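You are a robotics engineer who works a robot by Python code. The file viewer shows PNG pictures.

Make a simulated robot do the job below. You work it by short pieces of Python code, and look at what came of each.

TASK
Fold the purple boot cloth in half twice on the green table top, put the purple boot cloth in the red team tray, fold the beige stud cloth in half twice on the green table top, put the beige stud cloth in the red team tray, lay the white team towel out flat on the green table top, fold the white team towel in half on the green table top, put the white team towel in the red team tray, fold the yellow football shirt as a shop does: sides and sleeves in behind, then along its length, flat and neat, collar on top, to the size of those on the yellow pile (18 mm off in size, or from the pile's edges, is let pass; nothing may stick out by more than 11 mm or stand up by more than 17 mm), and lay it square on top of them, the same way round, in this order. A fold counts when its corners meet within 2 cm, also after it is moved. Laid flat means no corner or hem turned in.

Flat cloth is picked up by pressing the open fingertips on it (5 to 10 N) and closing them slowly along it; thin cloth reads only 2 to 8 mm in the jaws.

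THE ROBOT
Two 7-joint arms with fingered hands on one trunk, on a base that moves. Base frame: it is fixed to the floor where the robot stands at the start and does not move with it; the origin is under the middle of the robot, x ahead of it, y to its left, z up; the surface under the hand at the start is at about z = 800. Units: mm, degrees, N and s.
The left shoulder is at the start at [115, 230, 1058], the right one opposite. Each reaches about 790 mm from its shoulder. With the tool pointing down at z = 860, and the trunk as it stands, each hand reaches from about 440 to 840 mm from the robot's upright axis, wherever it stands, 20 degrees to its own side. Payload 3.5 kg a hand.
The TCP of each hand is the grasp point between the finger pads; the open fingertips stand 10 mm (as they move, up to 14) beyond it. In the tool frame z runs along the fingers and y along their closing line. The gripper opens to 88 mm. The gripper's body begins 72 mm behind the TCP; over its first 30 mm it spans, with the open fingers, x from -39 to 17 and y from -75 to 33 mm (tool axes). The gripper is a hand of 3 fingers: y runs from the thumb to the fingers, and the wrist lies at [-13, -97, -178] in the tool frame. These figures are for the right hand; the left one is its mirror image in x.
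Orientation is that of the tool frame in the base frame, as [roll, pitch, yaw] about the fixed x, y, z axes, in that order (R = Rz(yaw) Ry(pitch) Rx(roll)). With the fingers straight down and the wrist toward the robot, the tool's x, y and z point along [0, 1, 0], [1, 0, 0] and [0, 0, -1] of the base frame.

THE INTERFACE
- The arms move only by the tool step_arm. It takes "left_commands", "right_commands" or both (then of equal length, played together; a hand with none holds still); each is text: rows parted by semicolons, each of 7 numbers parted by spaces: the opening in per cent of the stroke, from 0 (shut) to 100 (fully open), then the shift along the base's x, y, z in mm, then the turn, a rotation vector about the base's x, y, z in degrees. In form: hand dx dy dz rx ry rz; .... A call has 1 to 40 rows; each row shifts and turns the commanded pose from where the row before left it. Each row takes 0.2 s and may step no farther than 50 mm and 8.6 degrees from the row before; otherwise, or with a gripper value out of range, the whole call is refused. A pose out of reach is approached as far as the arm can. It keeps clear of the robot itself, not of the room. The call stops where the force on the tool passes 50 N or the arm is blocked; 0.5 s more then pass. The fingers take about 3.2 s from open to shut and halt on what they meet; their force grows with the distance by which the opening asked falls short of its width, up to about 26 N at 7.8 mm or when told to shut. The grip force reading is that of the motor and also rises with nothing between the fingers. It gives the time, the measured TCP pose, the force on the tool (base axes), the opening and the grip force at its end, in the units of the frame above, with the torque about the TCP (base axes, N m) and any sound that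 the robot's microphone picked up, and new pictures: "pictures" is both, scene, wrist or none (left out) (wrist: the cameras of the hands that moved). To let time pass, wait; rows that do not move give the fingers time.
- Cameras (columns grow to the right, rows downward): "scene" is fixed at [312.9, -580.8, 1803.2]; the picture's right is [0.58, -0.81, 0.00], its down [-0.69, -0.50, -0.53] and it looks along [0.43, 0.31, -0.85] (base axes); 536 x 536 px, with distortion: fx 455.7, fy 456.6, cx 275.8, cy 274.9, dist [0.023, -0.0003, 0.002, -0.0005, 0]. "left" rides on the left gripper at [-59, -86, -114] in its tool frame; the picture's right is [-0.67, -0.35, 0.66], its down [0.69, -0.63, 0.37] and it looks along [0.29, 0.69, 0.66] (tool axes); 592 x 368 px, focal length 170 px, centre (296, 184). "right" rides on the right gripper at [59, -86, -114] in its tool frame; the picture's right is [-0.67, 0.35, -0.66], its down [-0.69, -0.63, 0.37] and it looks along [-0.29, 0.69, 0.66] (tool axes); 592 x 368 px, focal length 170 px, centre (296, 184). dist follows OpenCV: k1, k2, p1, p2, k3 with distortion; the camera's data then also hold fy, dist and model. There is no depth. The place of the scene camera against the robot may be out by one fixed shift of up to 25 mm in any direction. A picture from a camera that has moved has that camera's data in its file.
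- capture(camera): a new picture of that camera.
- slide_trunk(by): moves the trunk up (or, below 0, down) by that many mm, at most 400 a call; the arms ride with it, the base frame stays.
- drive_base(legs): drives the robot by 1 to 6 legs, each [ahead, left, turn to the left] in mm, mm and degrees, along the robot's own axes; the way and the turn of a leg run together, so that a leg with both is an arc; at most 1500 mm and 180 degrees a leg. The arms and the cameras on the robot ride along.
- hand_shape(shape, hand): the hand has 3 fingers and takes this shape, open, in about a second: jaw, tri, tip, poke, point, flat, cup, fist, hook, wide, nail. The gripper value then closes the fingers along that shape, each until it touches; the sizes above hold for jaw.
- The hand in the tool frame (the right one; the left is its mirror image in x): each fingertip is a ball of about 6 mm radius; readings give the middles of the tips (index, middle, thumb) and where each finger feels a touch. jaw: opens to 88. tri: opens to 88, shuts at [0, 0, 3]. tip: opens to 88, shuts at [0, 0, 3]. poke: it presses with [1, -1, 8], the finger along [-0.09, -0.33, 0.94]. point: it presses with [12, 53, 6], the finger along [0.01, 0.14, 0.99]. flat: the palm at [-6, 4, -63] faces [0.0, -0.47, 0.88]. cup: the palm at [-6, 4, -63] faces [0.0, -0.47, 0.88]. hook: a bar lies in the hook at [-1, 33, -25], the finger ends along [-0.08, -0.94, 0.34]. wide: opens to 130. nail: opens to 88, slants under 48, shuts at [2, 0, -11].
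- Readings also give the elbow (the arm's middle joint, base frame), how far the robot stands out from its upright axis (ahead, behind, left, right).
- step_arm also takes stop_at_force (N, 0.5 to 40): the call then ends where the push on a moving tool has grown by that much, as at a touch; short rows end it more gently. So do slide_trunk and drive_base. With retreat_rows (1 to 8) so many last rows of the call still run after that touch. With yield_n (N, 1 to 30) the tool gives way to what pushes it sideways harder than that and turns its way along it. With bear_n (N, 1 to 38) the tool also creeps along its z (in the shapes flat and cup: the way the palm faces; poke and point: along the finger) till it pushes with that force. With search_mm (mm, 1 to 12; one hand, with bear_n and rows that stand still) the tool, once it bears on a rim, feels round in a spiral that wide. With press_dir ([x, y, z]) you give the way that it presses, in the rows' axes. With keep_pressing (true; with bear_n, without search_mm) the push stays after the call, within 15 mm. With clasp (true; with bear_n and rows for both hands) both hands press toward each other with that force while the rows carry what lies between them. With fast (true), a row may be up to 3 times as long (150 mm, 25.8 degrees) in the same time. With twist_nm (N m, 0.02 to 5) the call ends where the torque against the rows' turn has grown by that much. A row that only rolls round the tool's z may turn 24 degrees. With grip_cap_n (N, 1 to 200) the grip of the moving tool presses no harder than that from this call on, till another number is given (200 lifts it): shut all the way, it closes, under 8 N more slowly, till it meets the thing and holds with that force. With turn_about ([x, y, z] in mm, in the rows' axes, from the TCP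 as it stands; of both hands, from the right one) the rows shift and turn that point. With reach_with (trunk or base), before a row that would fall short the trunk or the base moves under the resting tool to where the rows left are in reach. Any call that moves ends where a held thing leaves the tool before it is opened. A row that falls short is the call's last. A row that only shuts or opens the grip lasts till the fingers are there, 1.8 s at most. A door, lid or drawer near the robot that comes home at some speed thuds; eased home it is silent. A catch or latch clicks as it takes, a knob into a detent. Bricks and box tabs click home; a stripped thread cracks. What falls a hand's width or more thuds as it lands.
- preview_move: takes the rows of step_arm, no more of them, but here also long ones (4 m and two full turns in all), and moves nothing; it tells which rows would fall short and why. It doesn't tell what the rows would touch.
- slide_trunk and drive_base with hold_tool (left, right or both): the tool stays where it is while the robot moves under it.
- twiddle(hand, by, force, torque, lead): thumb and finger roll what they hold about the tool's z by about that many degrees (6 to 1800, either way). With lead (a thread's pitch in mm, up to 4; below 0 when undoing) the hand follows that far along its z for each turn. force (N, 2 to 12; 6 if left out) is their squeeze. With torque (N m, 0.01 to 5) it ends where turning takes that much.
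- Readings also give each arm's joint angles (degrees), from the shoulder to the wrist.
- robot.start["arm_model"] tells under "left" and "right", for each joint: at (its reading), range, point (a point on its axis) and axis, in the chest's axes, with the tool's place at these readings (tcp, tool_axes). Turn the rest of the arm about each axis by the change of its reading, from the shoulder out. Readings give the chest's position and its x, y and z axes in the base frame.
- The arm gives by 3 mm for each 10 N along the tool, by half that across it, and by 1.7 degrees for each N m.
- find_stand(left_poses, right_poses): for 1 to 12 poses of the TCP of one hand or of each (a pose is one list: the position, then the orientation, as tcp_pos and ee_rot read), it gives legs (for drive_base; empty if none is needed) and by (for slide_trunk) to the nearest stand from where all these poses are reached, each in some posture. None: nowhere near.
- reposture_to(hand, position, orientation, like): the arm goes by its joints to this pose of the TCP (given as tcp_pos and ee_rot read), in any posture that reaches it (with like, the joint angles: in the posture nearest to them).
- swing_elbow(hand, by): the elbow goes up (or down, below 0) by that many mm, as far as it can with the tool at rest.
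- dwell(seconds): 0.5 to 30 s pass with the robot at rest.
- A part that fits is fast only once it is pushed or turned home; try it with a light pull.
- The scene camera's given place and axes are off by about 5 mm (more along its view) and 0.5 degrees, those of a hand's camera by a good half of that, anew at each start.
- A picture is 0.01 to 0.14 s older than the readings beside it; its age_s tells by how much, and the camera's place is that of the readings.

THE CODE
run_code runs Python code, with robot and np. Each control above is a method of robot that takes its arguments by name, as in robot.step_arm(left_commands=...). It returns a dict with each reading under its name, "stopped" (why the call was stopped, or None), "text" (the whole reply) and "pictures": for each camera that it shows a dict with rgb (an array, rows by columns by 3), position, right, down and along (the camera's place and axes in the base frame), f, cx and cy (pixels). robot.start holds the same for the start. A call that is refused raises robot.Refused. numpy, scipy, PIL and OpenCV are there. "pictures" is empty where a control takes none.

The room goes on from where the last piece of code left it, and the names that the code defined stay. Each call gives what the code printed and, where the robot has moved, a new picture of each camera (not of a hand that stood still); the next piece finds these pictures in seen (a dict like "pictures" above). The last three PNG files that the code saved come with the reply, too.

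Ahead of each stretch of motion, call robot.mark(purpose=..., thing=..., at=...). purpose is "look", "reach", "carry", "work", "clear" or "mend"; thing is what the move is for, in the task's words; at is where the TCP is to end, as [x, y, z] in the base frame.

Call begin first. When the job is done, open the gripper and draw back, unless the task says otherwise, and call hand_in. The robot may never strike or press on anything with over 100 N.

Request:
begin()

```text
The code runs in /workdir/runs/start0.
clock: 0.0
left_tcp_pos: [530.8, -64.1, 1153.8]
left_ee_rot: [-179.9, 0.0, 90.0]
left_force: [0.0, 0.0, 0.0]
left_ft_torque: [0.0, 0.0, 0.0]
left_grip_width: 87.8
left_finger_force: 0.1
left_shape: jaw
left_fingertips: [[-5.7, 48.6, 2.4], [8.9, 50.1, 3.6], [-0.1, -49.3, 1.5]]
left_joint angles: [139.4, 32.2, -69.8, 74.0, 126.9, -121.3, 113.5]
left_elbow: [360.0, 211.0, 1234.0]
right_tcp_pos: [350.5, -378.2, 1128.3]
right_ee_rot: [-179.9, -0.1, 90.0]
right_force: [0.0, 0.0, 0.0]
right_ft_torque: [0.0, 0.0, 0.0]
right_grip_width: 87.8
right_finger_force: 0.1
right_shape: jaw
right_fingertips: [[5.3, 48.3, 1.6], [-9.7, 49.5, 2.7], [0.5, -50.1, 0.7]]
right_joint angles: [91.7, 137.0, -35.9, 122.1, 151.5, -95.7, 53.8]
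right_elbow: [15.0, -486.0, 1175.0]
trunk travel left (down, up): [-126.0, 329.0]
robot x, y, heading: [0.6, -0.2, -0.1]
stands out: [600.0, 250.0, 290.0, 560.0]
chest position: [57.9, -1.7, 1039.4]
chest axes: [[0.9591, 0.0005, -0.2831], [0.0, 1.0, 0.0016], [0.2831, -0.0016, 0.9591]]
at 0 s; pictures: scene, right, left
```

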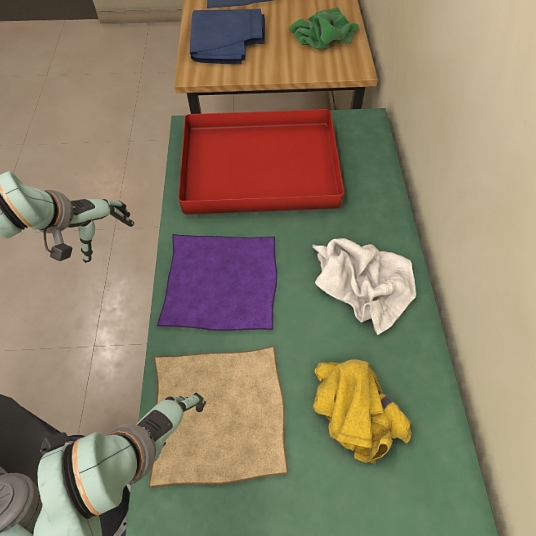

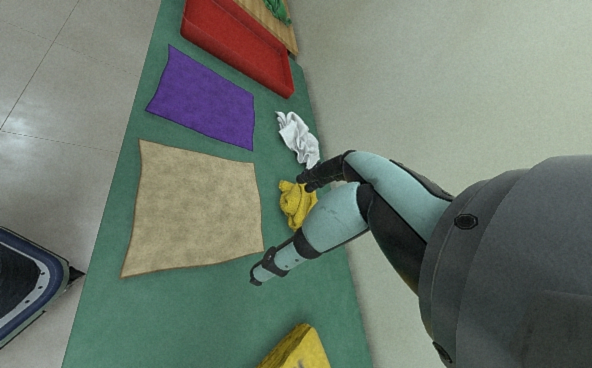

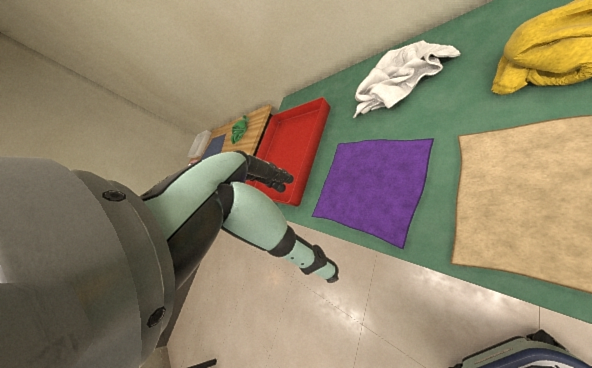

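```python
import numpy as np, cv2, json
from PIL import Image
st=robot.start
for k,v in st.items():
    if k not in ('pictures','text'): print(k, v)
for c,p in st['pictures'].items():
    print(c,{k:(v if k!='rgb' else v.shape) for k,v in p.items()})
print([m for m in dir(robot) if not m.startswith('_')])
import os; print(os.getcwd(), os.listdir('.'))
for c in ['scene','left','right']:
    im=Image.fromarray(st['pictures'][c]['rgb']); im=im.resize((im.width*2,im.height*2),Image.LANCZOS); im.save(f'{c}_big.png')
```

```text
stopped None
clock 0.0
left_tcp_pos [530.8, -64.1, 1153.8]
left_ee_rot [-179.9, 0.0, 90.0]
left_force [0.0, 0.0, 0.0]
left_ft_torque [0.0, 0.0, 0.0]
left_grip_width 87.8
left_finger_force 0.1
left_shape jaw
left_fingertips [[-5.7, 48.6, 2.4], [8.9, 50.1, 3.6], [-0.1, -49.3, 1.5]]
left_joint angles [139.4, 32.2, -69.8, 74.0, 126.9, -121.3, 113.5]
left_elbow [360.0, 211.0, 1234.0]
right_tcp_pos [350.5, -378.2, 1128.3]
right_ee_rot [-179.9, -0.1, 90.0]
right_force [0.0, 0.0, 0.0]
right_ft_torque [0.0, 0.0, 0.0]
right_grip_width 87.8
right_finger_force 0.1
right_shape jaw
right_fingertips [[5.3, 48.3, 1.6], [-9.7, 49.5, 2.7], [0.5, -50.1, 0.7]]
right_joint angles [91.7, 137.0, -35.9, 122.1, 151.5, -95.7, 53.8]
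right_elbow [15.0, -486.0, 1175.0]
trunk travel left (down, up) [-126.0, 329.0]
robot x, y, heading [0.6, -0.2, -0.1]
stands out [600.0, 250.0, 290.0, 560.0]
chest position [57.9, -1.7, 1039.4]
chest axes [[0.9591, 0.0005, -0.2831], [0.0, 1.0, 0.0016], [0.2831, -0.0016, 0.9591]]
arm_model {'left': {'at': [139.45, 32.2, -69.78, 73.99, 126.94, -121.28, 113.46], 'range': [[-66.0, 170.0], [-23.0, 147.0], [-147.0, 147.0], [2.0, 144.0], [-164.0, 164.0], [-164.0, 164.0], [-172.0, 172.0]], 'point': [[36.5, 174.7, 0.2], [49.3, 231.8, 33.6], [105.8, 234.6, 104.1], [234.6, 212.8, 272.0], [259.3, 135.5, 323.3], [273.1, -47.1, 388.3], [317.4, -47.3, 355.7]], 'axis': [[0.0005, -0.9558, -0.294], [-0.7619, -0.1908, 0.6189], [-0.6254, -0.0315, -0.7797], [0.7731, -0.1601, -0.6137], [-0.0711, 0.9397, -0.3346], [-0.8741, 0.344, -0.3429], [-0.8043, 0.0026, 0.5942]], 'slides': [False, False, False, False, False, False, False], 'tcp': [416.6, -60.4, 245.5], 'tool_axes': [[0.0006, 1.0, -0.0036], [0.9586, 0.0004, 0.2848], [0.2847, -0.0036, -0.9586]]}, 'right': {'at': [91.71, 137.02, -35.88, 122.12, 151.55, -95.69, 53.78], 'range': [[-66.0, 170.0], [-23.0, 147.0], [-147.0, 147.0], [2.0, 144.0], [-164.0, 164.0], [-164.0, 164.0], [-172.0, 172.0]], 'point': [[36.3, -171.3, 0.8], [56.1, -232.6, 20.5], [11.1, -307.9, 42.4], [-80.1, -484.3, 118.6], [-23.3, -467.3, 194.1], [107.4, -386.8, 313.3], [151.6, -386.9, 280.7]], 'axis': [[-0.0014, -0.9549, 0.297], [0.0328, -0.2969, -0.9544], [-0.4984, -0.8325, 0.2419], [-0.7211, 0.553, 0.4174], [0.6725, 0.4141, 0.6133], [0.8168, -0.5121, 0.2657], [0.8044, -0.002, -0.5941]], 'slides': [False, False, False, False, False, False, False], 'tcp': [250.9, -374.5, 170.5], 'tool_axes': [[0.0011, 1.0, -0.0018], [0.9586, -0.0006, 0.2848], [0.2848, -0.002, -0.9586]]}}
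scene {'position': array([ 312.9, -580.8, 1803.2]), 'right': array([ 0.584 , -0.8117,  0.    ]), 'down': array([-0.6889, -0.4957, -0.5289]), 'along': array([ 0.4293,  0.3089, -0.8487]), 'f': 455.7, 'cx': 275.8, 'cy': 274.9, 'fy': 456.6, 'dist': array([ 0.023 , -0.0003,  0.002 , -0.0005,  0.    ]), 'model': 'radial', 'age_s': 0.11, 'rgb': (536, 536, 3)}
right {'position': array([ 264.8, -319.9, 1242.3]), 'right': array([ 0.3494, -0.6695,  0.6556]), 'down': array([-0.6294, -0.6861, -0.365 ]), 'along': array([ 0.6942, -0.285 , -0.6611]), 'f': 170.3, 'cx': 296.0, 'cy': 184.0, 'age_s': 0.096, 'rgb': (368, 592, 3)}
left {'position': array([ 446. , -122.9, 1267.6]), 'right': array([-0.3481, -0.6716, -0.6541]), 'down': array([-0.6308,  0.6839, -0.3665]), 'along': array([ 0.6935,  0.285 , -0.6617]), 'f': 170.3, 'cx': 296.0, 'cy': 184.0, 'age_s': 0.085, 'rgb': (368, 592, 3)}
['Refused', 'start']
/workdir/runs/start0 ['now.json', '.link', '.new', '.mark', '.shown', 'printed.txt', 'pics']
at 0 s; pictures: scene_big.png, left_big.png, right_big.png
```

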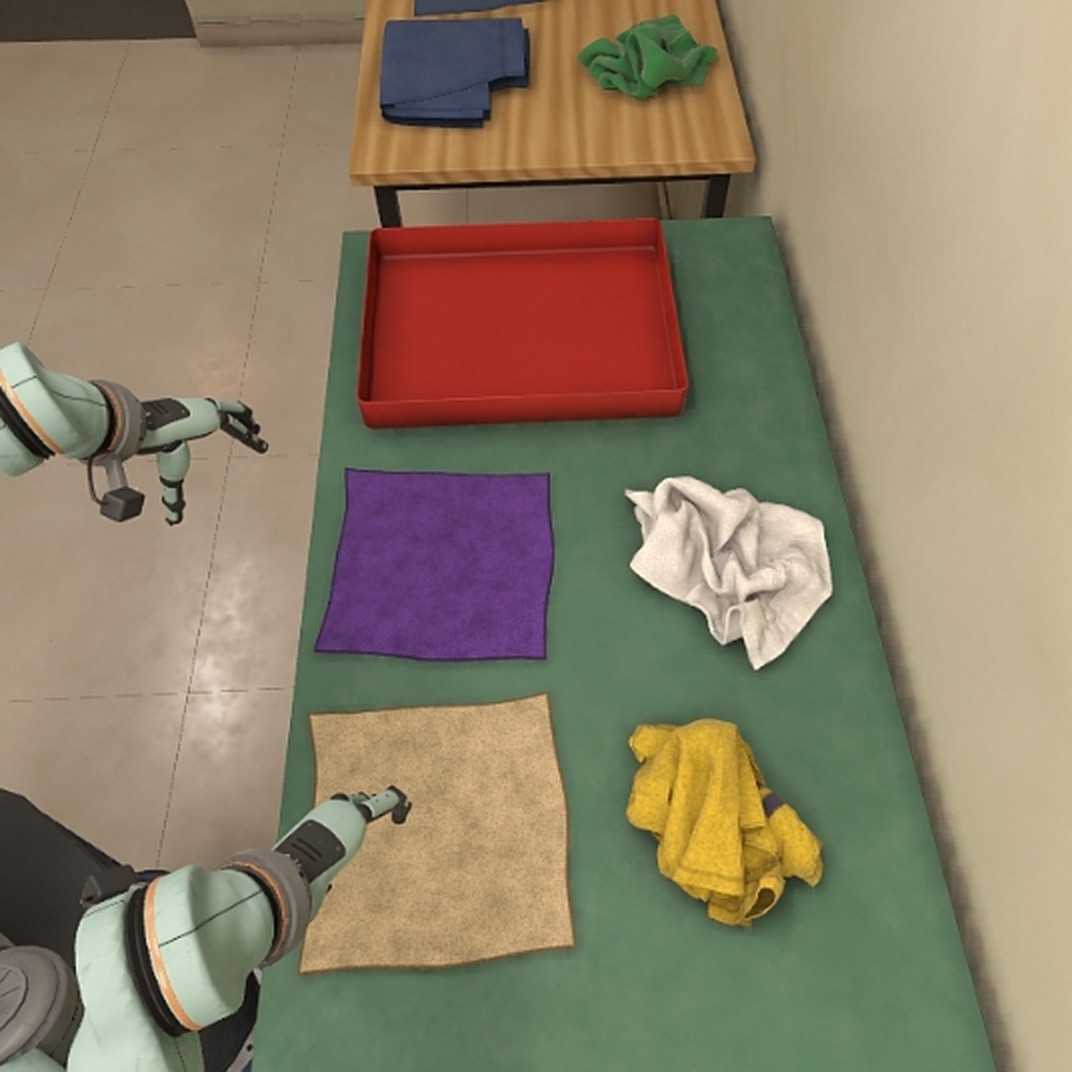

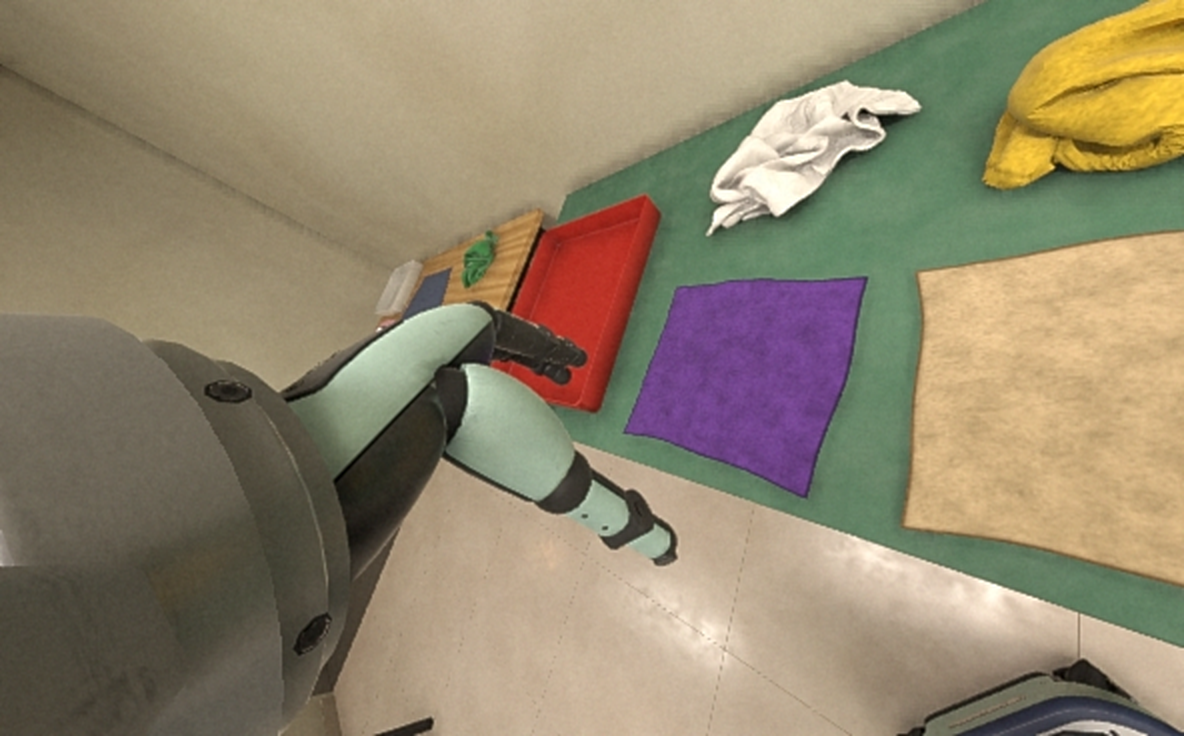

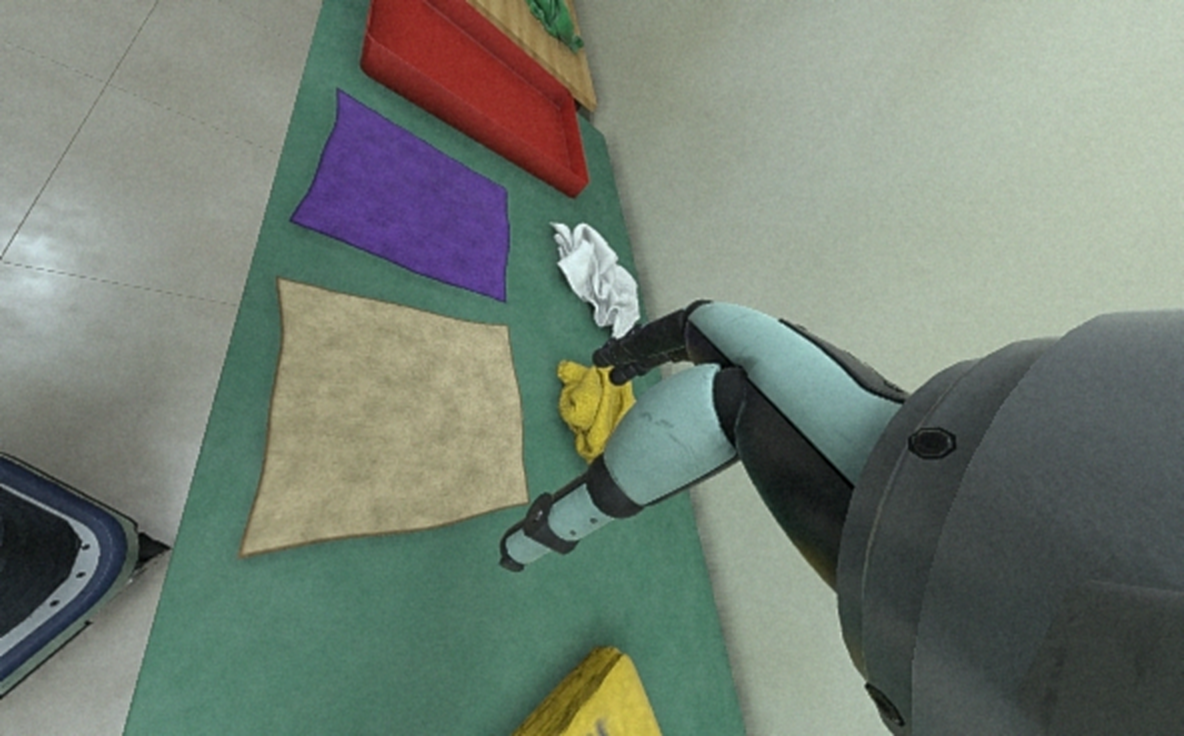

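```python
from scipy.spatial.transform import Rotation as Rot
from scipy.optimize import least_squares
def camR(c):
    R=np.array([c['right'],c['down'],c['along']],float)
    U,_,Vt=np.linalg.svd(R); return U@Vt
def ray(c,px):
    px=np.array(px,float).reshape(-1,2)
    K=np.array([[c['f'],0,c['cx']],[0,c.get('fy',c['f']),c['cy']],[0,0,1]])
    d=np.array(c.get('dist',np.zeros(5)),float)
    n=cv2.undistortPoints(px.reshape(-1,1,2),K,d).reshape(-1,2)
    r=np.c_[n,np.ones(len(n))]@camR(c)
    return r/np.linalg.norm(r,axis=1,keepdims=True)
def onz(c,px,z):
    r=ray(c,px); p=np.array(c['position'],float)
    t=(z-p[2])/r[:,2]
    return p+r*t[:,None]
def proj(c,P):
    P=np.array(P,float).reshape(-1,3)
    q=(P-np.array(c['position']))@camR(c).T
    x=q[:,0]/q[:,2]; y=q[:,1]/q[:,2]
    d=np.array(c.get('dist',np.zeros(5)),float)
    r2=x*x+y*y; k=1+d[0]*r2+d[1]*r2**2+d[4]*r2**3
    xd=x*k+2*d[2]*x*y+d[3]*(r2+2*x*x); yd=y*k+d[2]*(r2+2*y*y)+2*d[3]*x*y
    out=np.c_[c['f']*xd+c['cx'],c.get('fy',c['f'])*yd+c['cy']]
    out[q[:,2]<=1]=-1e4
    return out
def tri(obs):
    A=np.zeros((3,3));b=np.zeros(3)
    for c,px in obs:
        r=ray(c,px)[0];M=np.eye(3)-np.outer(r,r);A+=M;b+=M@np.array(c['position'])
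    P=np.linalg.solve(A,b)
    return P,[np.round(proj(c,P)[0]-px,1) for c,px in obs]
P0=st['pictures']; S,L,Rr=P0['scene'],P0['left'],P0['right']
h=lambda x,y:np.array([x/2-.25,y/2-.25])
pts={'pA':(h(346,469),h(625,432),h(337,88)),'pB':(h(550,474),h(676,288),h(507,189)),'pC':(h(546,658),h(868,277),h(505,301)),'pD':(h(314,651),h(807,497),h(290,220)),
'bA':(h(310,714),h(903,526),h(277,278)),'bB':(h(548,694),h(918,271),h(507,326))}
for k,(s,l,r) in pts.items():
    print(k,'LR',tri([(L,l),(Rr,r)]),'all',tri([(S,s),(L,l),(Rr,r)])[0].round(1),'S800',onz(S,s,800).round(1),onz(L,l,800).round(1),onz(Rr,r,800).round(1))
for n,p in {'TL':h(343,232),'TR':h(771,216),'BL':h(254,1060),'BR':h(997,1068)}.items(): print(n,onz(S,p,800))
```

```text
pA LR (array([763.84532553,  85.73972253, 798.28850843]), [array([-0. ,  1.2]), array([1.6, 0.5])]) all [760.7  85.  802.4] S800 [[761.9  90.4 800. ]] [[766.2  82.7 800. ]] [[758.  86. 800.]]
pB LR (array([ 929.39090393, -148.12357813,  795.7417083 ]), [array([0.1, 0.6]), array([ 0.5, -0.1])]) all [ 914.  -148.4  808.2] S800 [[ 918.4 -141.6  800. ]] [[ 927.5 -149.1  800. ]] [[ 920.  -149.1  800. ]]
pC LR (array([ 690.36664558, -308.26238467,  803.71706031]), [array([0.1, 1.2]), array([ 0.9, -0.1])]) all [ 686.3 -305.4  810.7] S800 [[ 692. -299.  800.]] [[ 694.9 -312.1  800. ]] [[ 690.7 -306.5  800. ]]
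pD LR (array([534.38675562, -74.76676805, 802.26271805]), [array([0.1, 1.4]), array([1.7, 0.3])]) all [533.  -74.2 808. ] S800 [[535.8 -65.3 800. ]] [[537.2 -76.6 800. ]] [[533.3 -71.6 800. ]]
bA LR (array([ 471.77977109, -124.64174658,  796.12107346]), [array([0.2, 1.6]), array([1.7, 0.2])]) all [ 471.6 -123.6  802.4] S800 [[ 474.3 -117.8  800. ]] [[ 473.7 -126.5  800. ]] [[ 467.8 -124.5  800. ]]
bB LR (array([ 658.37737895, -339.73281331,  798.02097099]), [array([0.1, 1.4]), array([ 1. , -0.1])]) all [ 651.5 -334.8  809.6] S800 [[ 655.8 -328.2  800. ]] [[ 660.2 -341.5  800. ]] [[ 653.2 -337.7  800. ]]
TL [[1121.00994066  425.876966    800.        ]]
TR [[1569.65075242 -128.43188754  800.        ]]
BL [[ 190.74462535 -318.4766593   800.        ]]
BR [[ 599.03828966 -895.31507992  800.        ]]
at 0 s; pictures: none, as the robot has not moved
```

```python
TH=np.radians(-51.5)
RT=np.array([[np.cos(TH),-np.sin(TH),0],[np.sin(TH),np.cos(TH),0],[0,0,1]]) # table->base
def T2B(p): return np.array(p,float)@RT.T
def B2T(p): return np.array(p,float)@RT
SSH=np.array([-1.,-7.5,0])
def fixS(c):
    c=dict(c); 
    if c['rgb'].shape[0]==536 and not c.get('fixed'): c['position']=np.array(c['position'])+SSH; c['fixed']=True
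    return c
def ortho(c,Xr=(330,1120),Yr=(-900,1200),s=0.6,z=800,grid=100,marks=None,name=None):
    # picture: up = +X(table), left = +Y(table)
    c=fixS(c)
    H=int((Xr[1]-Xr[0])*s);W=int((Yr[1]-Yr[0])*s)
    X=Xr[1]-(np.arange(H)+.5)/s;Y=Yr[1]-(np.arange(W)+.5)/s
    XX,YY=np.meshgrid(X,Y,indexing='ij')
    P=T2B(np.c_[XX.ravel(),YY.ravel(),np.full(XX.size,z)])
    uv=proj(c,P).astype(np.float32).reshape(H,W,2)
    im=cv2.remap(np.ascontiguousarray(c['rgb']),uv[...,0],uv[...,1],cv2.INTER_CUBIC)
    if grid:
        ov=im.copy()
        for x in range(int(np.ceil(Xr[0]/grid))*grid,Xr[1],grid):
            r=int((Xr[1]-x)*s);cv2.line(ov,(0,r),(W,r),(255,255,255),1)
        for y in range(int(np.ceil(Yr[0]/grid))*grid,Yr[1],grid):
            q=int((Yr[1]-y)*s);cv2.line(ov,(q,0),(q,H),(255,255,255),1)
        im=cv2.addWeighted(im,.78,ov,.22,0)
        for x in range(int(np.ceil(Xr[0]/grid))*grid,Xr[1],grid):
            r=int((Xr[1]-x)*s);cv2.putText(im,str(x),(2,r-2),0,.4,(0,255,255),1,cv2.LINE_AA)
        for y in range(int(np.ceil(Yr[0]/grid))*grid,Yr[1],grid):
            q=int((Yr[1]-y)*s);cv2.putText(im,str(y),(q+2,12),0,.4,(0,255,255),1,cv2.LINE_AA)
    for m in (marks if marks is not None else []):
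        cv2.circle(im,(int((Yr[1]-m[1])*s),int((Xr[1]-m[0])*s)),3,(255,0,0),-1)
    if name: Image.fromarray(im).save(name)
    return im
ortho(S,name='o_s.png',Yr=(-400,1200),s=.8);ortho(Rr,name='o_r.png',Yr=(-1100,600),s=.75)
S1=fixS(S)
for n,p in {'pA':h(346,469),'pB':h(550,474),'pC':h(546,658),'pD':h(314,651),'bA':h(310,714),'bB':h(548,694),'bC':h(575,946),'bD':h(299,974)}.items(): print(n,B2T(onz(S1,p,801)).round(1))
```

```text
pA [[409.  646.3 801. ]]
pB [[687.7 624.4 801. ]]
pC [[670.  349.5 801. ]]
pD [[390.2 372.7 801. ]]
bA [[392.9 292.1 801. ]]
bB [[670.3 303.  801. ]]
bC [[685.2  28.9 801. ]]
bD [[408.4  17.5 801. ]]
at 0 s; pictures: o_s.png, o_r.png
```

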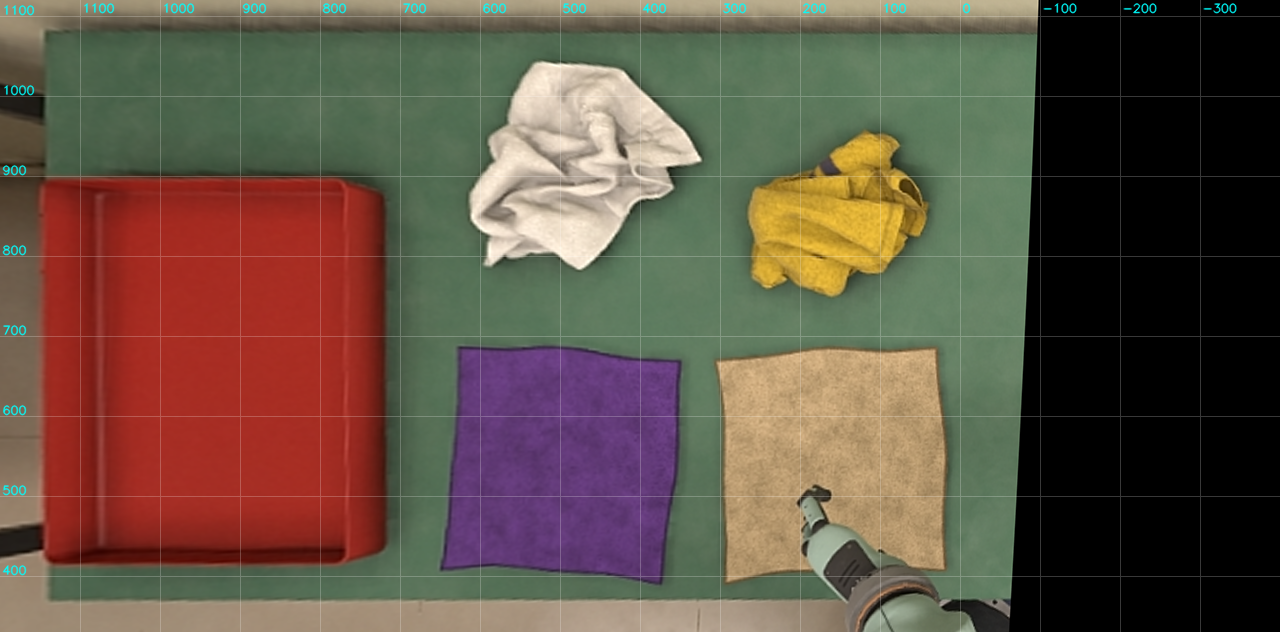

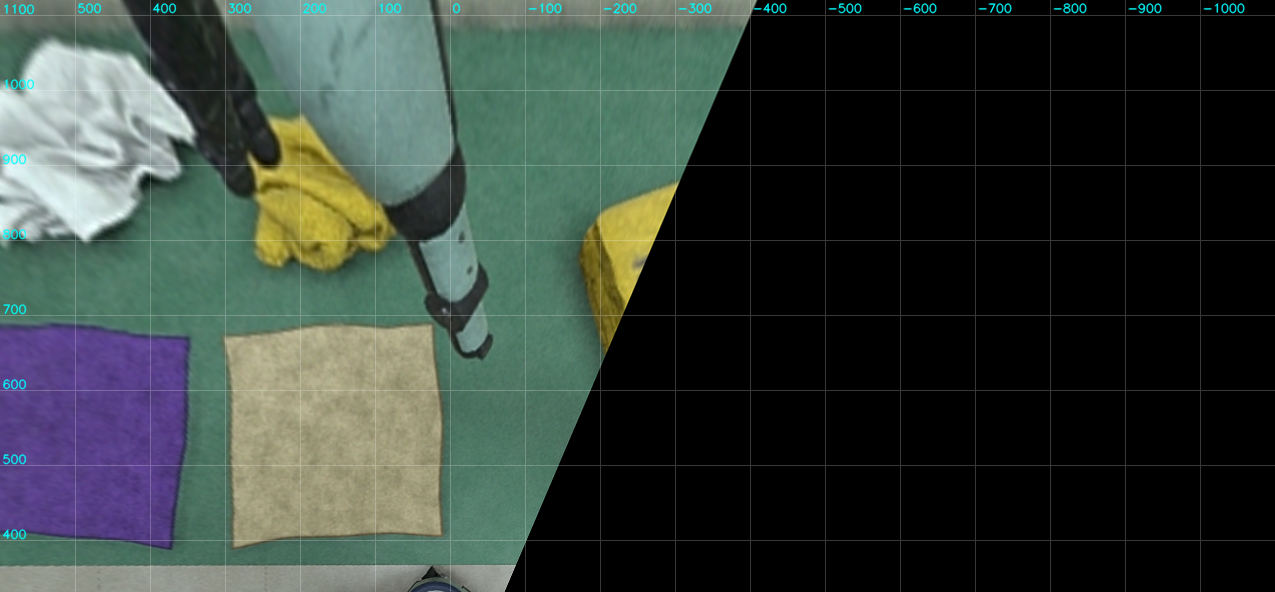

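```python
print(tri([(L,h(1082,660)),(Rr,h(168,548))]))
for z in (0,100,200,300):
    print(z,onz(Rr,h(168,548),z).round(),onz(Rr,h(135,520),z).round(),onz(Rr,h(0,452),z).round(),onz(Rr,h(0,695),z).round(), onz(S1,h(25,795),z).round())
AM=st['arm_model']
for s in ('left','right'):
    p=np.array(AM[s]['point']); print(s,np.linalg.norm(np.diff(p,axis=0),axis=1).round())
def fk(side,q,full=False):
    m=AM[side];R=np.eye(3);t=np.zeros(3);pts=[];axs=[]
    for i in range(7):
        a=R@np.array(m['axis'][i]);a/=np.linalg.norm(a);p=R@np.array(m['point'][i])+t
        pts.append(p);axs.append(a)
        Ri=Rot.from_rotvec(a*np.radians(q[i]-m['at'][i])).as_matrix()
        R=Ri@R;t=Ri@(t-p)+p
    P=R@np.array(m['tcp'])+t; Rt=R@np.array(m['tool_axes']).T
    return (P,Rt,np.array(pts),np.array(axs)) if full else (P,Rt)
P,Rt,pp,ax=fk('right',[0]*7,True);print(P.round(),Rt.round(2),pp.round(),ax.round(2),sep='\n')
def Rtool(yaw=0,pitch=0,roll=0):
    # table-frame tool orientation: yaw of tool y about vertical; pitch>0 tips the fingers forward (along tool y); roll>0 tips them toward tool x
    R0=np.array([[0,1,0],[1,0,0],[0,0,-1.]])
    return Rot.from_euler('z',yaw,degrees=True).as_matrix()@Rot.from_euler('y',-pitch,degrees=True).as_matrix()@Rot.from_euler('x',roll,degrees=True).as_matrix()@R0
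def pose6(p,R): return list(T2B(p).round(1))+list(Rot.from_matrix(RT@R).as_euler('xyz',degrees=True).round(2))
print(robot.find_stand(left_poses=[pose6([x,620,812],Rtool(-45)) for x in (420,670)],right_poses=[pose6([x,380,812],Rtool(45)) for x in (410,660)]))
```

```text
(array([ 213.58440238, -183.02719421,    0.83470819]), [array([0.4, 1.3]), array([ 1.5, -0.4])])
0 [[ 210. -180.    0.]] [[225. -95.   0.]] [[220. 147.   0.]] [[ -34. -192.    0.]] [[153. 583.  -0.]]
100 [[ 215. -192.  100.]] [[ 228. -113.  100.]] [[224. 110. 100.]] [[ -10. -202.  100.]] [[162. 518. 100.]]
200 [[ 219. -203.  200.]] [[ 231. -131.  200.]] [[227.  72. 200.]] [[  14. -212.  200.]] [[171. 453. 200.]]
300 [[ 224. -214.  300.]] [[ 234. -149.  300.]] [[231.  35. 300.]] [[  38. -223.  300.]] [[180. 388. 300.]]
left [ 67.  90. 213.  96. 194.  55.]
right [ 67.  90. 213.  96. 194.  55.]
[   9. -227. -786.]
[[ 0.   0.8 -0.6]
 [ 1.  -0.  -0. ]
 [-0.  -0.6 -0.8]]
[[  36. -171.    1.]
 [  36. -239.    1.]
 [  37. -239.  -90.]
 [  66. -239. -300.]
 [  37. -239. -392.]
 [  38. -239. -586.]
 [  38. -240. -641.]]
[[-0.   -0.95  0.3 ]
 [-1.    0.   -0.  ]
 [ 0.   -0.   -1.  ]
 [-0.   -1.    0.  ]
 [ 0.   -0.   -1.  ]
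 [ 0.   -0.87 -0.5 ]
 [ 0.   -0.   -1.  ]]
{'stopped': None, 'text': 'legs: [[225.0, -75.0, 0.0], [0.0, 0.0, -30.0]]\nby: 0.0', 'legs': [[225.0, -75.0, 0.0], [0.0, 0.0, -30.0]], 'by': 0.0, 'pictures': {}}
at 0 s; pictures: scene
```

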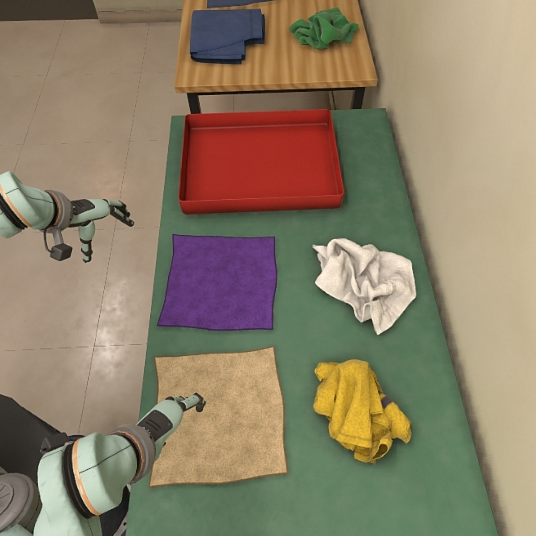

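```python
RNG={s:np.array(AM[s]['range']) for s in AM}
def ik(side,P,R,q0,it=60,w=300.):
    q=np.array(q0,float);lo,hi=RNG[side][:,0]+3,RNG[side][:,1]-3
    for _ in range(it):
        p,Rt,pp,ax=fk(side,q,True)
        e=np.r_[P-p,w*Rot.from_matrix(R@Rt.T).as_rotvec()]
        if np.linalg.norm(e)<1: return q,np.linalg.norm(e)
        J=np.r_[np.cross(ax,p-pp).T,w*ax.T]
        act=np.ones(7,bool)
        for k in range(3):
            Ja=J*act
            dq=np.degrees(Ja.T@np.linalg.solve(Ja@Ja.T+400*np.eye(6),e))
            bad=((q<=lo)&(dq<0))|((q>=hi)&(dq>0))
            if not bad.any(): break
            act&=~bad
        dq*=min(1,25/max(1e-9,np.abs(dq).max()))
        q=np.clip(q+dq,lo,hi)
    return q,np.linalg.norm(e)
CH0=np.array([57.3,-1.5,1039.4]);CR0=np.array(st['chest axes']).T
def reach_rel(side,p,R,q0,ch=CH0,cr=CR0):
    return ik(side,cr.T@(np.array(p)-ch),cr.T@R,q0)
q0=st['right_joint angles']
import time;t=time.time()
for dz in (0,120):
  for yy in (-120,):
    for yaw in (0,30,45,60,90,120):
        row=[]
        for x in (350,400,450,500,600,700,750,800,850,900):
            q,e=reach_rel('right',[x,yy,812-dz],Rtool(yaw),q0)
            row.append('ok' if e<3 else '--')
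        q,e=reach_rel('right',[550,yy,812-dz],Rtool(yaw),q0)
        print(dz,yy,yaw,row,q.round(),(CR0@fk('right',q,True)[2][3]+CH0+[0,0,dz]).round())
print(time.time()-t)
```

```text
0 -120 0 ['--', '--', '--', 'ok', 'ok', 'ok', 'ok', '--', '--', '--'] [  71.   51.  -52.  117.   74. -108.  107.] [ 353. -399.  947.]
0 -120 30 ['--', 'ok', 'ok', 'ok', 'ok', 'ok', 'ok', '--', '--', '--'] [ 71.  59. -53. 115.  77. -78.  63.] [ 335. -431.  970.]
0 -120 45 ['--', 'ok', 'ok', 'ok', 'ok', 'ok', 'ok', '--', '--', '--'] [ 76.  63. -59. 111.  86. -64.  40.] [ 334. -439.  994.]
0 -120 60 ['--', 'ok', 'ok', 'ok', 'ok', 'ok', '--', '--', '--', '--'] [ 82.  65. -67. 106. 101. -56.  13.] [ 339. -438. 1018.]
0 -120 90 ['ok', 'ok', 'ok', 'ok', 'ok', '--', '--', '--', '--', '--'] [ 90.  62. -76.  92. 135. -63. -34.] [ 359. -415. 1037.]
0 -120 120 ['ok', 'ok', 'ok', 'ok', 'ok', '--', '--', '--', '--', '--'] [ 94.  53. -78.  77. 155. -88. -58.] [ 386. -373. 1035.]
120 -120 0 ['--', '--', '--', 'ok', 'ok', 'ok', 'ok', '--', '--', '--'] [ 57.  44. -55. 108.  51. -94.  98.] [ 318. -386.  991.]
120 -120 30 ['--', '--', 'ok', 'ok', 'ok', 'ok', 'ok', '--', '--', '--'] [ 60.  52. -58. 106.  58. -65.  58.] [ 317. -419. 1026.]
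120 -120 45 ['--', '--', 'ok', 'ok', 'ok', 'ok', '--', '--', '--', '--'] [ 65.  56. -65. 102.  69. -51.  34.] [ 326. -425. 1052.]
120 -120 60 ['--', 'ok', 'ok', 'ok', 'ok', 'ok', '--', '--', '--', '--'] [ 70.  57. -70.  97.  88. -45.   6.] [ 336. -423. 1070.]
120 -120 90 ['ok', 'ok', 'ok', 'ok', 'ok', '--', '--', '--', '--', '--'] [ 78.  53. -78.  83. 128. -55. -46.] [ 361. -397. 1089.]
120 -120 120 ['ok', 'ok', 'ok', 'ok', 'ok', '--', '--', '--', '--', '--'] [ 86.  45. -86.  66. 151. -78. -74.] [ 390. -348. 1100.]
0.9220647811889648
at 0 s; pictures: none, as the robot has not moved
```

```python
LAST={'r':st}
def upd(r):
    LAST['r']={**LAST['r'],**{k:v for k,v in r.items() if k!='pictures'}}; return r
def base_T():
    x,y,hd=LAST['r']['robot x, y, heading']; p=B2T([x,y,0]); return p[0],p[1],hd+51.5
def leg_to(X,Y,hd=0):
    x0,y0,h0=base_T(); d=np.array([X-x0,Y-y0]); a=np.radians(h0)
    d=np.array([[np.cos(a),np.sin(a)],[-np.sin(a),np.cos(a)]])@d
    th=np.radians(hd-h0)
    if abs(th)>1e-3:
        V=np.array([[np.sin(th),-(1-np.cos(th))],[1-np.cos(th),np.sin(th)]])/th
        d=np.linalg.solve(V,d)
    return [round(float(d[0]),1),round(float(d[1]),1),round(float(hd-h0),1)]
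def tcp(side):
    r=LAST['r']; return B2T(r[side+'_tcp_pos']), RT.T@Rot.from_euler('xyz',r[side+'_ee_rot'],degrees=True).as_matrix()
def ypr(R):
    R0=np.array([[0,1,0],[1,0,0],[0,0,-1.]]); a=Rot.from_matrix(R@R0.T).as_euler('ZYX',degrees=True); return np.round([a[0],-a[1],a[2]],1)
def show(sides=('left','right')):
    r=LAST['r']
    print('t',r['clock'],'stopped',r['stopped'],'base',np.round(base_T(),1),'chest z',r['chest position'][2])
    for s in sides:
        p,R=tcp(s); print(' ',s,p.round(1),'ypr',ypr(R),'w',r[s+'_grip_width'],'gf',r[s+'_finger_force'],'F',B2T(r[s+'_force']).round(1),'q',np.round(r[s+'_joint angles']).astype(int).tolist())
def mark(purpose,thing,p): robot.mark(purpose=purpose,thing=thing,at=[round(float(v),1) for v in T2B(p)])
lg=leg_to(-20,498,0);print(lg)
mark('reach','purple boot cloth',[676,590,812])
r=upd(robot.drive_base(legs=[lg]));print(r['text']);show()
```

```text
[204.1, 473.0, -51.4]
clock: 3.5
left_tcp_pos: [661.9, -131.0, 1153.5]
left_ee_rot: [-179.8, 0.0, 38.8]
left_force: [-0.8, 0.3, 1.2]
left_ft_torque: [-0.33, 0.13, 0.11]
left_grip_width: 87.8
left_finger_force: 0.0
left_shape: jaw
left_fingertips: [[-5.7, 48.6, 2.4], [8.9, 50.1, 3.6], [-0.1, -49.3, 1.5]]
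left_joint angles: [139.4, 32.2, -69.8, 73.9, 127.0, -121.3, 113.4]
left_elbow: [768.0, 174.0, 1234.0]
right_tcp_pos: [303.8, -187.0, 1128.3]
right_ee_rot: [-179.8, -0.1, 38.7]
right_force: [-0.1, 0.5, 2.3]
right_ft_torque: [-0.05, 0.25, -0.12]
right_grip_width: 87.8
right_finger_force: 0.0
right_shape: jaw
right_fingertips: [[5.3, 48.3, 1.6], [-9.7, 49.5, 2.7], [0.5, -50.1, 0.7]]
right_joint angles: [91.6, 137.0, -35.8, 122.1, 151.6, -95.7, 53.8]
right_elbow: [9.0, 7.0, 1175.0]
trunk travel left (down, up): [-126.0, 329.0]
robot x, y, heading: [378.4, 325.6, -51.2]
stands out: [600.0, 260.0, 300.0, 560.0]
chest position: [414.2, 276.8, 1039.4]
chest axes: [[0.6004, -0.7478, -0.2836], [0.7799, 0.6259, 0.0009], [0.1768, -0.2217, 0.959]]
t 3.5 stopped None base [-1.930e+01  4.988e+02  3.000e-01] chest z 1039.4
  left [ 514.6  436.5 1153.5] ypr [ 0.3 -0.2  0. ] w 87.8 gf 0.0 F [-0.7 -0.4  1.2] q [139, 32, -70, 74, 127, -121, 113]
  right [ 335.5  121.3 1128.3] ypr [ 0.2 -0.2  0.1] w 87.8 gf 0.0 F [-0.5  0.2  2.3] q [92, 137, -36, 122, 152, -96, 54]
at 3 s; pictures: scene, right, left
```

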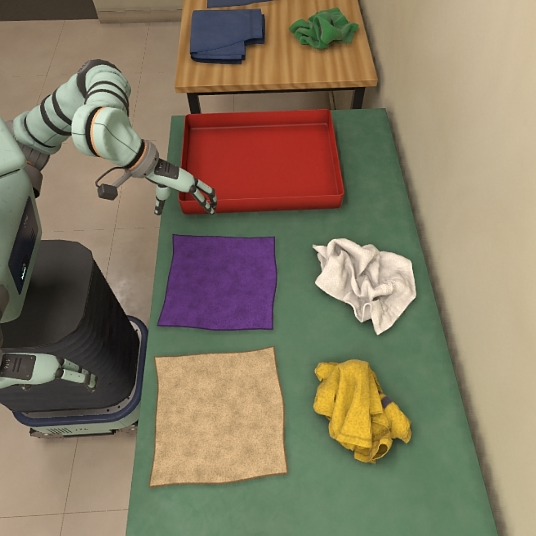

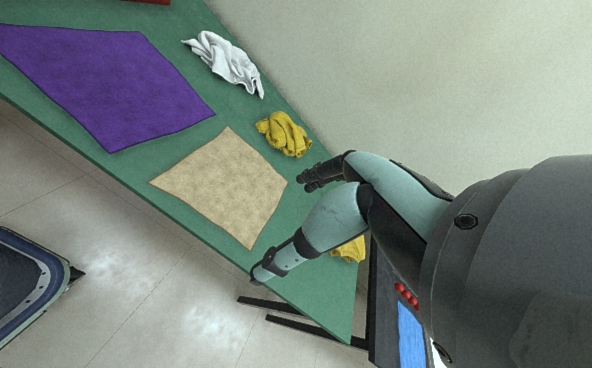

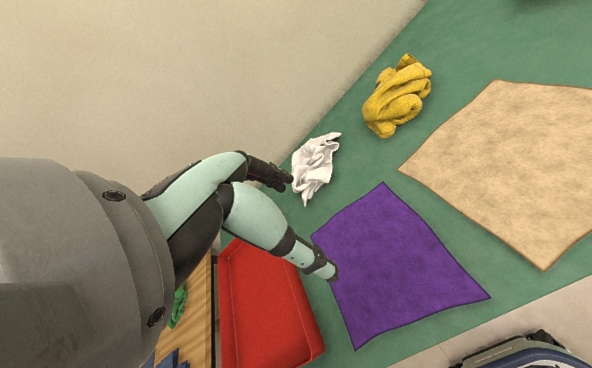

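```python
from scipy.interpolate import PchipInterpolator, CubicSpline
from scipy.spatial.transform import Slerp
def rot(axis,deg): 
    a=np.array({'x':[1,0,0],'y':[0,1,0],'z':[0,0,1]}[axis] if isinstance(axis,str) else axis,float)
    return Rot.from_rotvec(a/np.linalg.norm(a)*np.radians(deg)).as_matrix()
GRIP={'left':100.,'right':100.}
CMD={}
def cur(side):
    return CMD[side] if side in CMD else tcp(side)
def sample(side,wps,start=None,ease=True):
    # wps: list of (nrows,pos,R,grip mm); None keeps the last value
    p,R=start if start is not None else cur(side); g=GRIP[side]*.88
    T=[0];Ps=[np.array(p,float)];Rs=[R];Gs=[]
    for n,pp,RR,gg in wps:
        T.append(T[-1]+n);Ps.append(Ps[-1] if pp is None else np.array(pp,float));Rs.append(Rs[-1] if RR is None else RR)
        if isinstance(gg,tuple): Gs+=list(np.linspace(gg[0],gg[1],n+1)[1:]); g=gg[1]
        else:
            g=g if gg is None else gg; Gs+=[g]*n
    T=np.array(T,float);t=np.arange(1,T[-1]+1)
    Ps=np.array(Ps)
    if ease:
        f=PchipInterpolator(np.r_[-1,T,T[-1]+1],np.r_[Ps[:1],Ps,Ps[-1:]]); P=f(t)
    else: P=np.stack([np.interp(t,T,Ps[:,i]) for i in range(3)],1)
    RR=Slerp(T,Rot.from_matrix(np.array(Rs)))(t).as_matrix()
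    return (np.array(p,float),R),[(P[i],RR[i],Gs[i]) for i in range(len(t))]
def rows_of(s0,seq):
    p,R=s0;out=[];mx=[0,0]
    for P,RR,g in seq:
        d=T2B(P-p);w=T2B(Rot.from_matrix(RR@R.T).as_rotvec(degrees=True))
        mx=[max(mx[0],np.linalg.norm(d)),max(mx[1],np.linalg.norm(w))]
        out.append(' '.join(f'{v:.2f}' for v in [np.clip(g/.88,0,100),*d])+' '+' '.join(f'{v:.3f}' for v in w));p,R=P,RR
    return out,mx
def move(left=None,right=None,preview=False,ease=True,start={},quiet=False,**kw):
    args={};ends={}
    for s,w in (('left',left),('right',right)):
        if w is None: continue
        s0,seq=sample(s,w,start.get(s),ease);rows,mx=rows_of(s0,seq);args[s+'_commands']=rows;ends[s]=seq[-1]
        if not quiet: print(s,len(rows),'rows, max step',np.round(mx,1))
    n=max(len(v) for v in args.values())
    for k,v in args.items():
        v+=[v[-1].split()[0]+' 0 0 0 0 0 0']*(n-len(v)); args[k]='; '.join(v)
    if preview:
        r=robot.preview_move(**args);print(r['text']);return r
    r=upd(robot.step_arm(**args,**kw))
    for s,e in ends.items():
        GRIP[s]=float(np.clip(e[2]/.88,0,100))
        CMD.pop(s,None)
    if not quiet: show(list(ends))
    extra=[l for l in r['text'].split('\n') if not any(l.startswith(k) for k in ('clock','left_','right_','trunk travel','robot x','stands out','chest'))]
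    if extra: print('  >>',extra)
    return r
YW=75
RL,RRt=Rtool(-YW),Rtool(YW)
move(left=[(10,[640,590,900],RL,40),(4,[676,592,815],None,None),(5,[545,605,930],None,None),(6,[420,612,830],rot('y',35)@RL,None)],
     right=[(10,[620,380,900],RRt,40),(4,[660,385,815],None,None),(5,[530,395,930],None,None),(6,[402,405,830],rot('y',35)@RRt,None)],preview=True)
print(rot('y',35)@np.array([0,0,-1.]))
```

```text
left 25 rows, max step [47.7  7.5]
right 25 rows, max step [62.2  7.5]
every row is in reach
left fingertips at the last pose, as now bent (base frame): [[705.0, 19.0, 826.0], [714.0, 13.0, 817.0], [771.0, 93.0, 838.0]]
right fingertips at the last pose, as now bent (base frame): [[608.0, -35.0, 826.0], [612.0, -45.0, 817.0], [522.0, -82.0, 838.0]]
[-0.57357644  0.         -0.81915204]
at 3 s; pictures: scene
```

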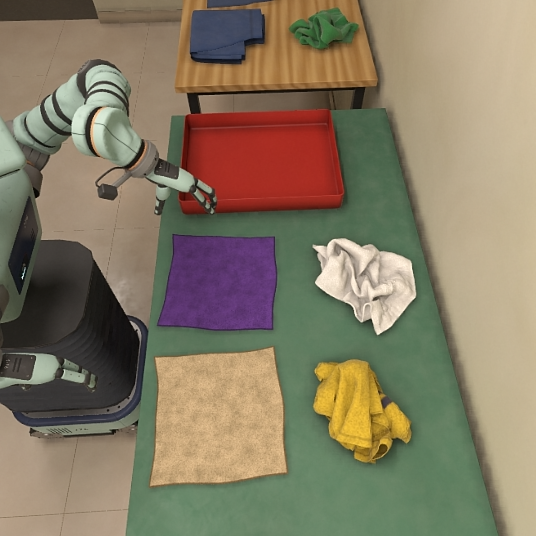

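```python
move(left=[(12,[640,590,900],Rtool(-85),40),(4,[676,592,812],None,None),(6,[545,605,930],rot('y',-15)@Rtool(-85),None),(6,[420,612,825],rot('y',-35)@Rtool(-85),None)],
     right=[(12,[620,380,900],Rtool(85),40),(4,[660,385,812],None,None),(6,[530,395,930],rot('y',-15)@Rtool(85),None),(6,[402,405,825],rot('y',-35)@Rtool(85),None)],preview=True)
def multi(cams,Xr,Yr,s,z=801,name='m.png',marks=None,grid=50):
    ims=[ortho(c,Xr,Yr,s,z,grid,marks) for c in cams]
    Image.fromarray(np.concatenate(ims,1)).save(name)
multi([seen['scene'],seen['left'],seen['right']],(360,720),(320,680),1.4)
```

```text
left 28 rows, max step [40.4  7.1]
right 28 rows, max step [51.4  7.1]
right hand would fall short: row 27, 28 (row 27: joint 4 at its end (1 is at the shoulder); short by 4.0 mm and 1.0 degrees; another posture of the arm reaches the last pose; with reach_with the robot looks for a place from which the rows are in reach)
left fingertips at the last pose, as now bent (base frame): [[701.0, 23.0, 825.0], [709.0, 14.0, 832.0], [777.0, 87.0, 823.0]]
right fingertips at the last pose, as now bent (base frame): [[605.0, -31.0, 824.0], [613.0, -40.0, 832.0], [526.0, -90.0, 823.0]]
at 3 s; pictures: scene, m.png
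```

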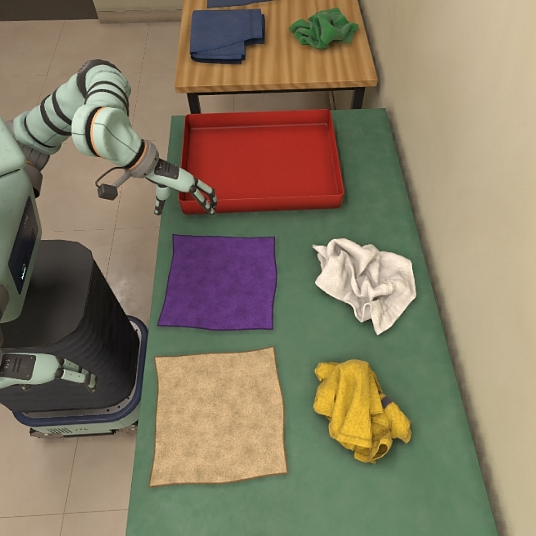

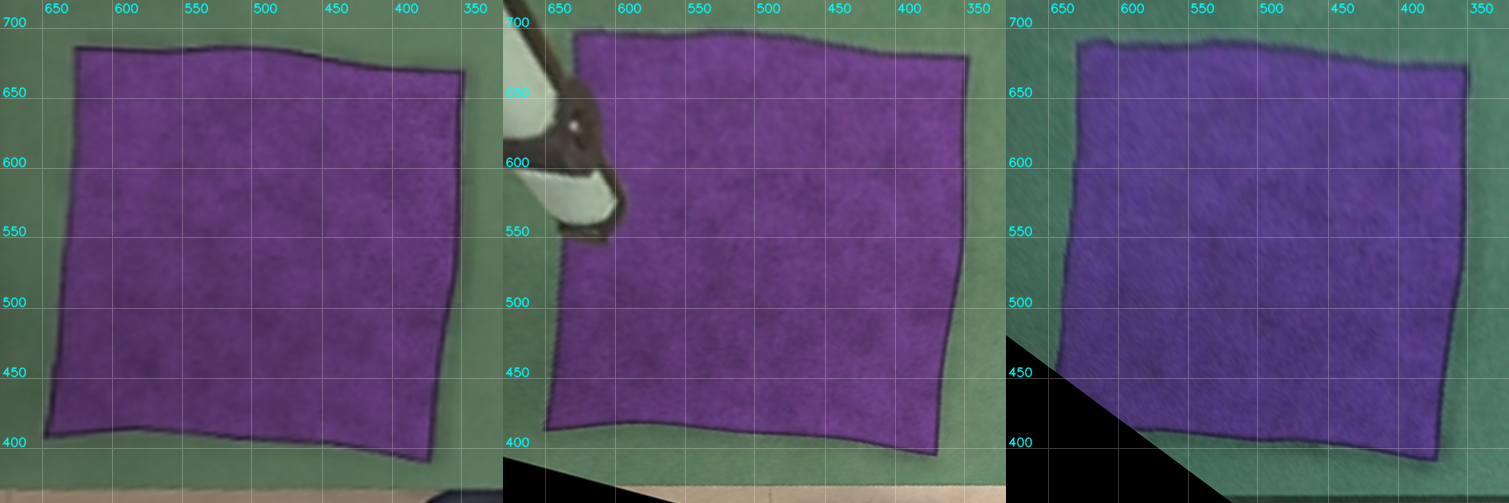

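```python
VIEWS=[dict(P0),dict(seen)]
mark('reach','purple boot cloth',[675,589,845])
r=move(left=[(11,[650,580,930],Rtool(-80),40),(4,[675,589,845],Rtool(-85),None)],
       right=[(11,[620,360,930],Rtool(80),40),(4,[659,385,845],Rtool(85),None)])
print(r['left_fingertips'],r['right_fingertips'],r['left_elbow'],r['right_elbow'])
```

```text
left 15 rows, max step [36.5  7.3]
right 15 rows, max step [52.3  7.3]
Traceback (most recent call last):
  File "code9", line 4, in <module>
    r=move(left=[(11,[650,580,930],Rtool(-80),40),(4,[675,589,845],Rtool(-85),None)],
  File "code7", line 45, in move
    r=upd(robot.step_arm(**args,**kw))
          ~~~~~~~~~~~~~~^^^^^^^^^^^^^
Refused: row 6 steps farther than a row can; nothing moved
at 3 s; pictures: scene
```

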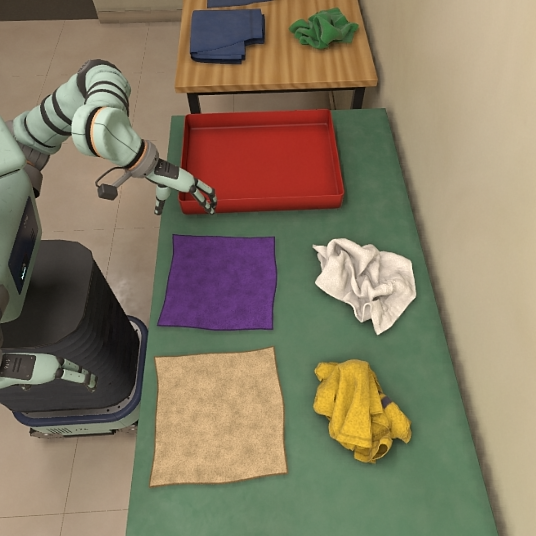

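```python
mark('reach','purple boot cloth',[675,589,845])
r=move(left=[(13,[650,580,930],Rtool(-80),40),(4,[675,589,845],Rtool(-85),None)],
       right=[(13,[620,360,930],Rtool(80),40),(4,[659,385,845],Rtool(85),None)])
print(r['left_fingertips'],r['right_fingertips'],r['left_elbow'],r['right_elbow'])
```

```text
left 17 rows, max step [30.6  6.2]
right 17 rows, max step [44.   6.1]
t 7.9 stopped None base [-1.930e+01  4.988e+02  3.000e-01] chest z 1040.7
  left [676.4 588.7 844.8] ypr [-84.8   0.2  -0.2] w 39.4 gf 0.1 F [ 0.4  0.5 -0.6] q [91, 26, -33, 34, 117, -101, -35]
  right [657.4 385.4 847.1] ypr [85. -0.  0.] w 41.0 gf 0.1 F [0.7 0.2 1. ] q [89, 38, -49, 50, 130, -93, -32]
  >> ["left joints allow a turn about the tool's z of: [0.0, -160.0]", "right joints allow a turn about the tool's z of: [170.0, -10.0]"]
[[-5.6, 26.1, 3.2], [8.9, 26.2, 3.1], [-0.3, -27.1, 2.8]] [[5.5, 25.2, 3.1], [-8.7, 26.1, 3.2], [0.6, -25.9, 1.8]] [837.0, 158.0, 999.0] [387.0, -190.0, 1001.0]
at 8 s; pictures: scene, right, left
```

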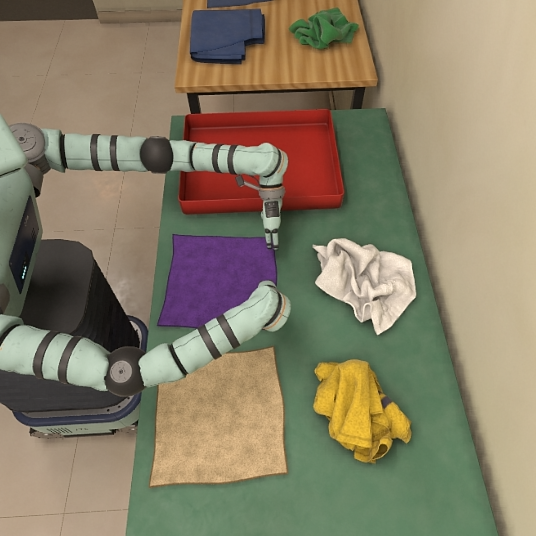

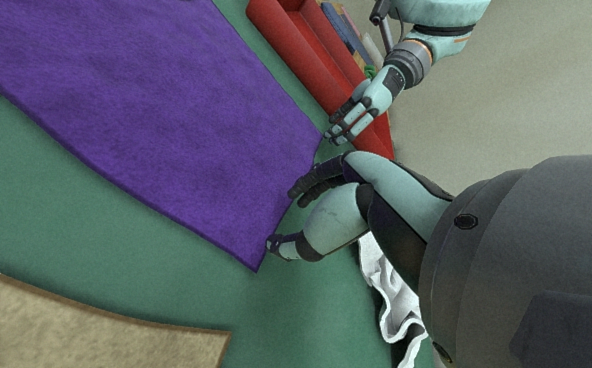

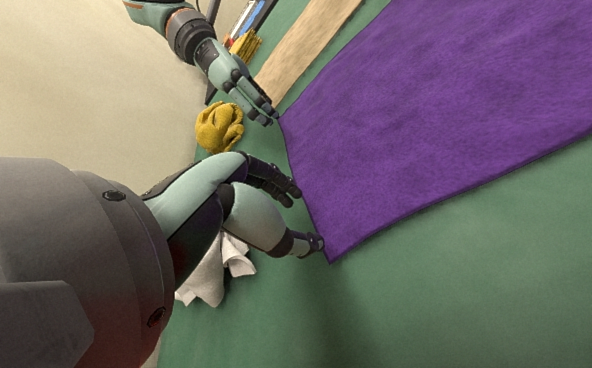

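```python
VIEWS.append(dict(seen))
def tips(side):
    p,R=tcp(side); return p+np.array(LAST['r'][side+'_fingertips'])@R.T
mk=list(tips('left'))+list(tips('right'))
multi([seen['left'],seen['right']],(480,720),(320,680),2.0,z=802,marks=mk)
def crop(c,x0,y0,x1,y1,k,name):
    im=Image.fromarray(c['rgb'][y0:y1,x0:x1]).resize(((x1-x0)*k,(y1-y0)*k),Image.BICUBIC); im.save(name)
crop(seen['left'],230,90,380,290,5,'cl.png');crop(seen['right'],210,90,360,290,5,'cr.png')
```

```text
at 8 s; pictures: m.png, cl.png, cr.png
```

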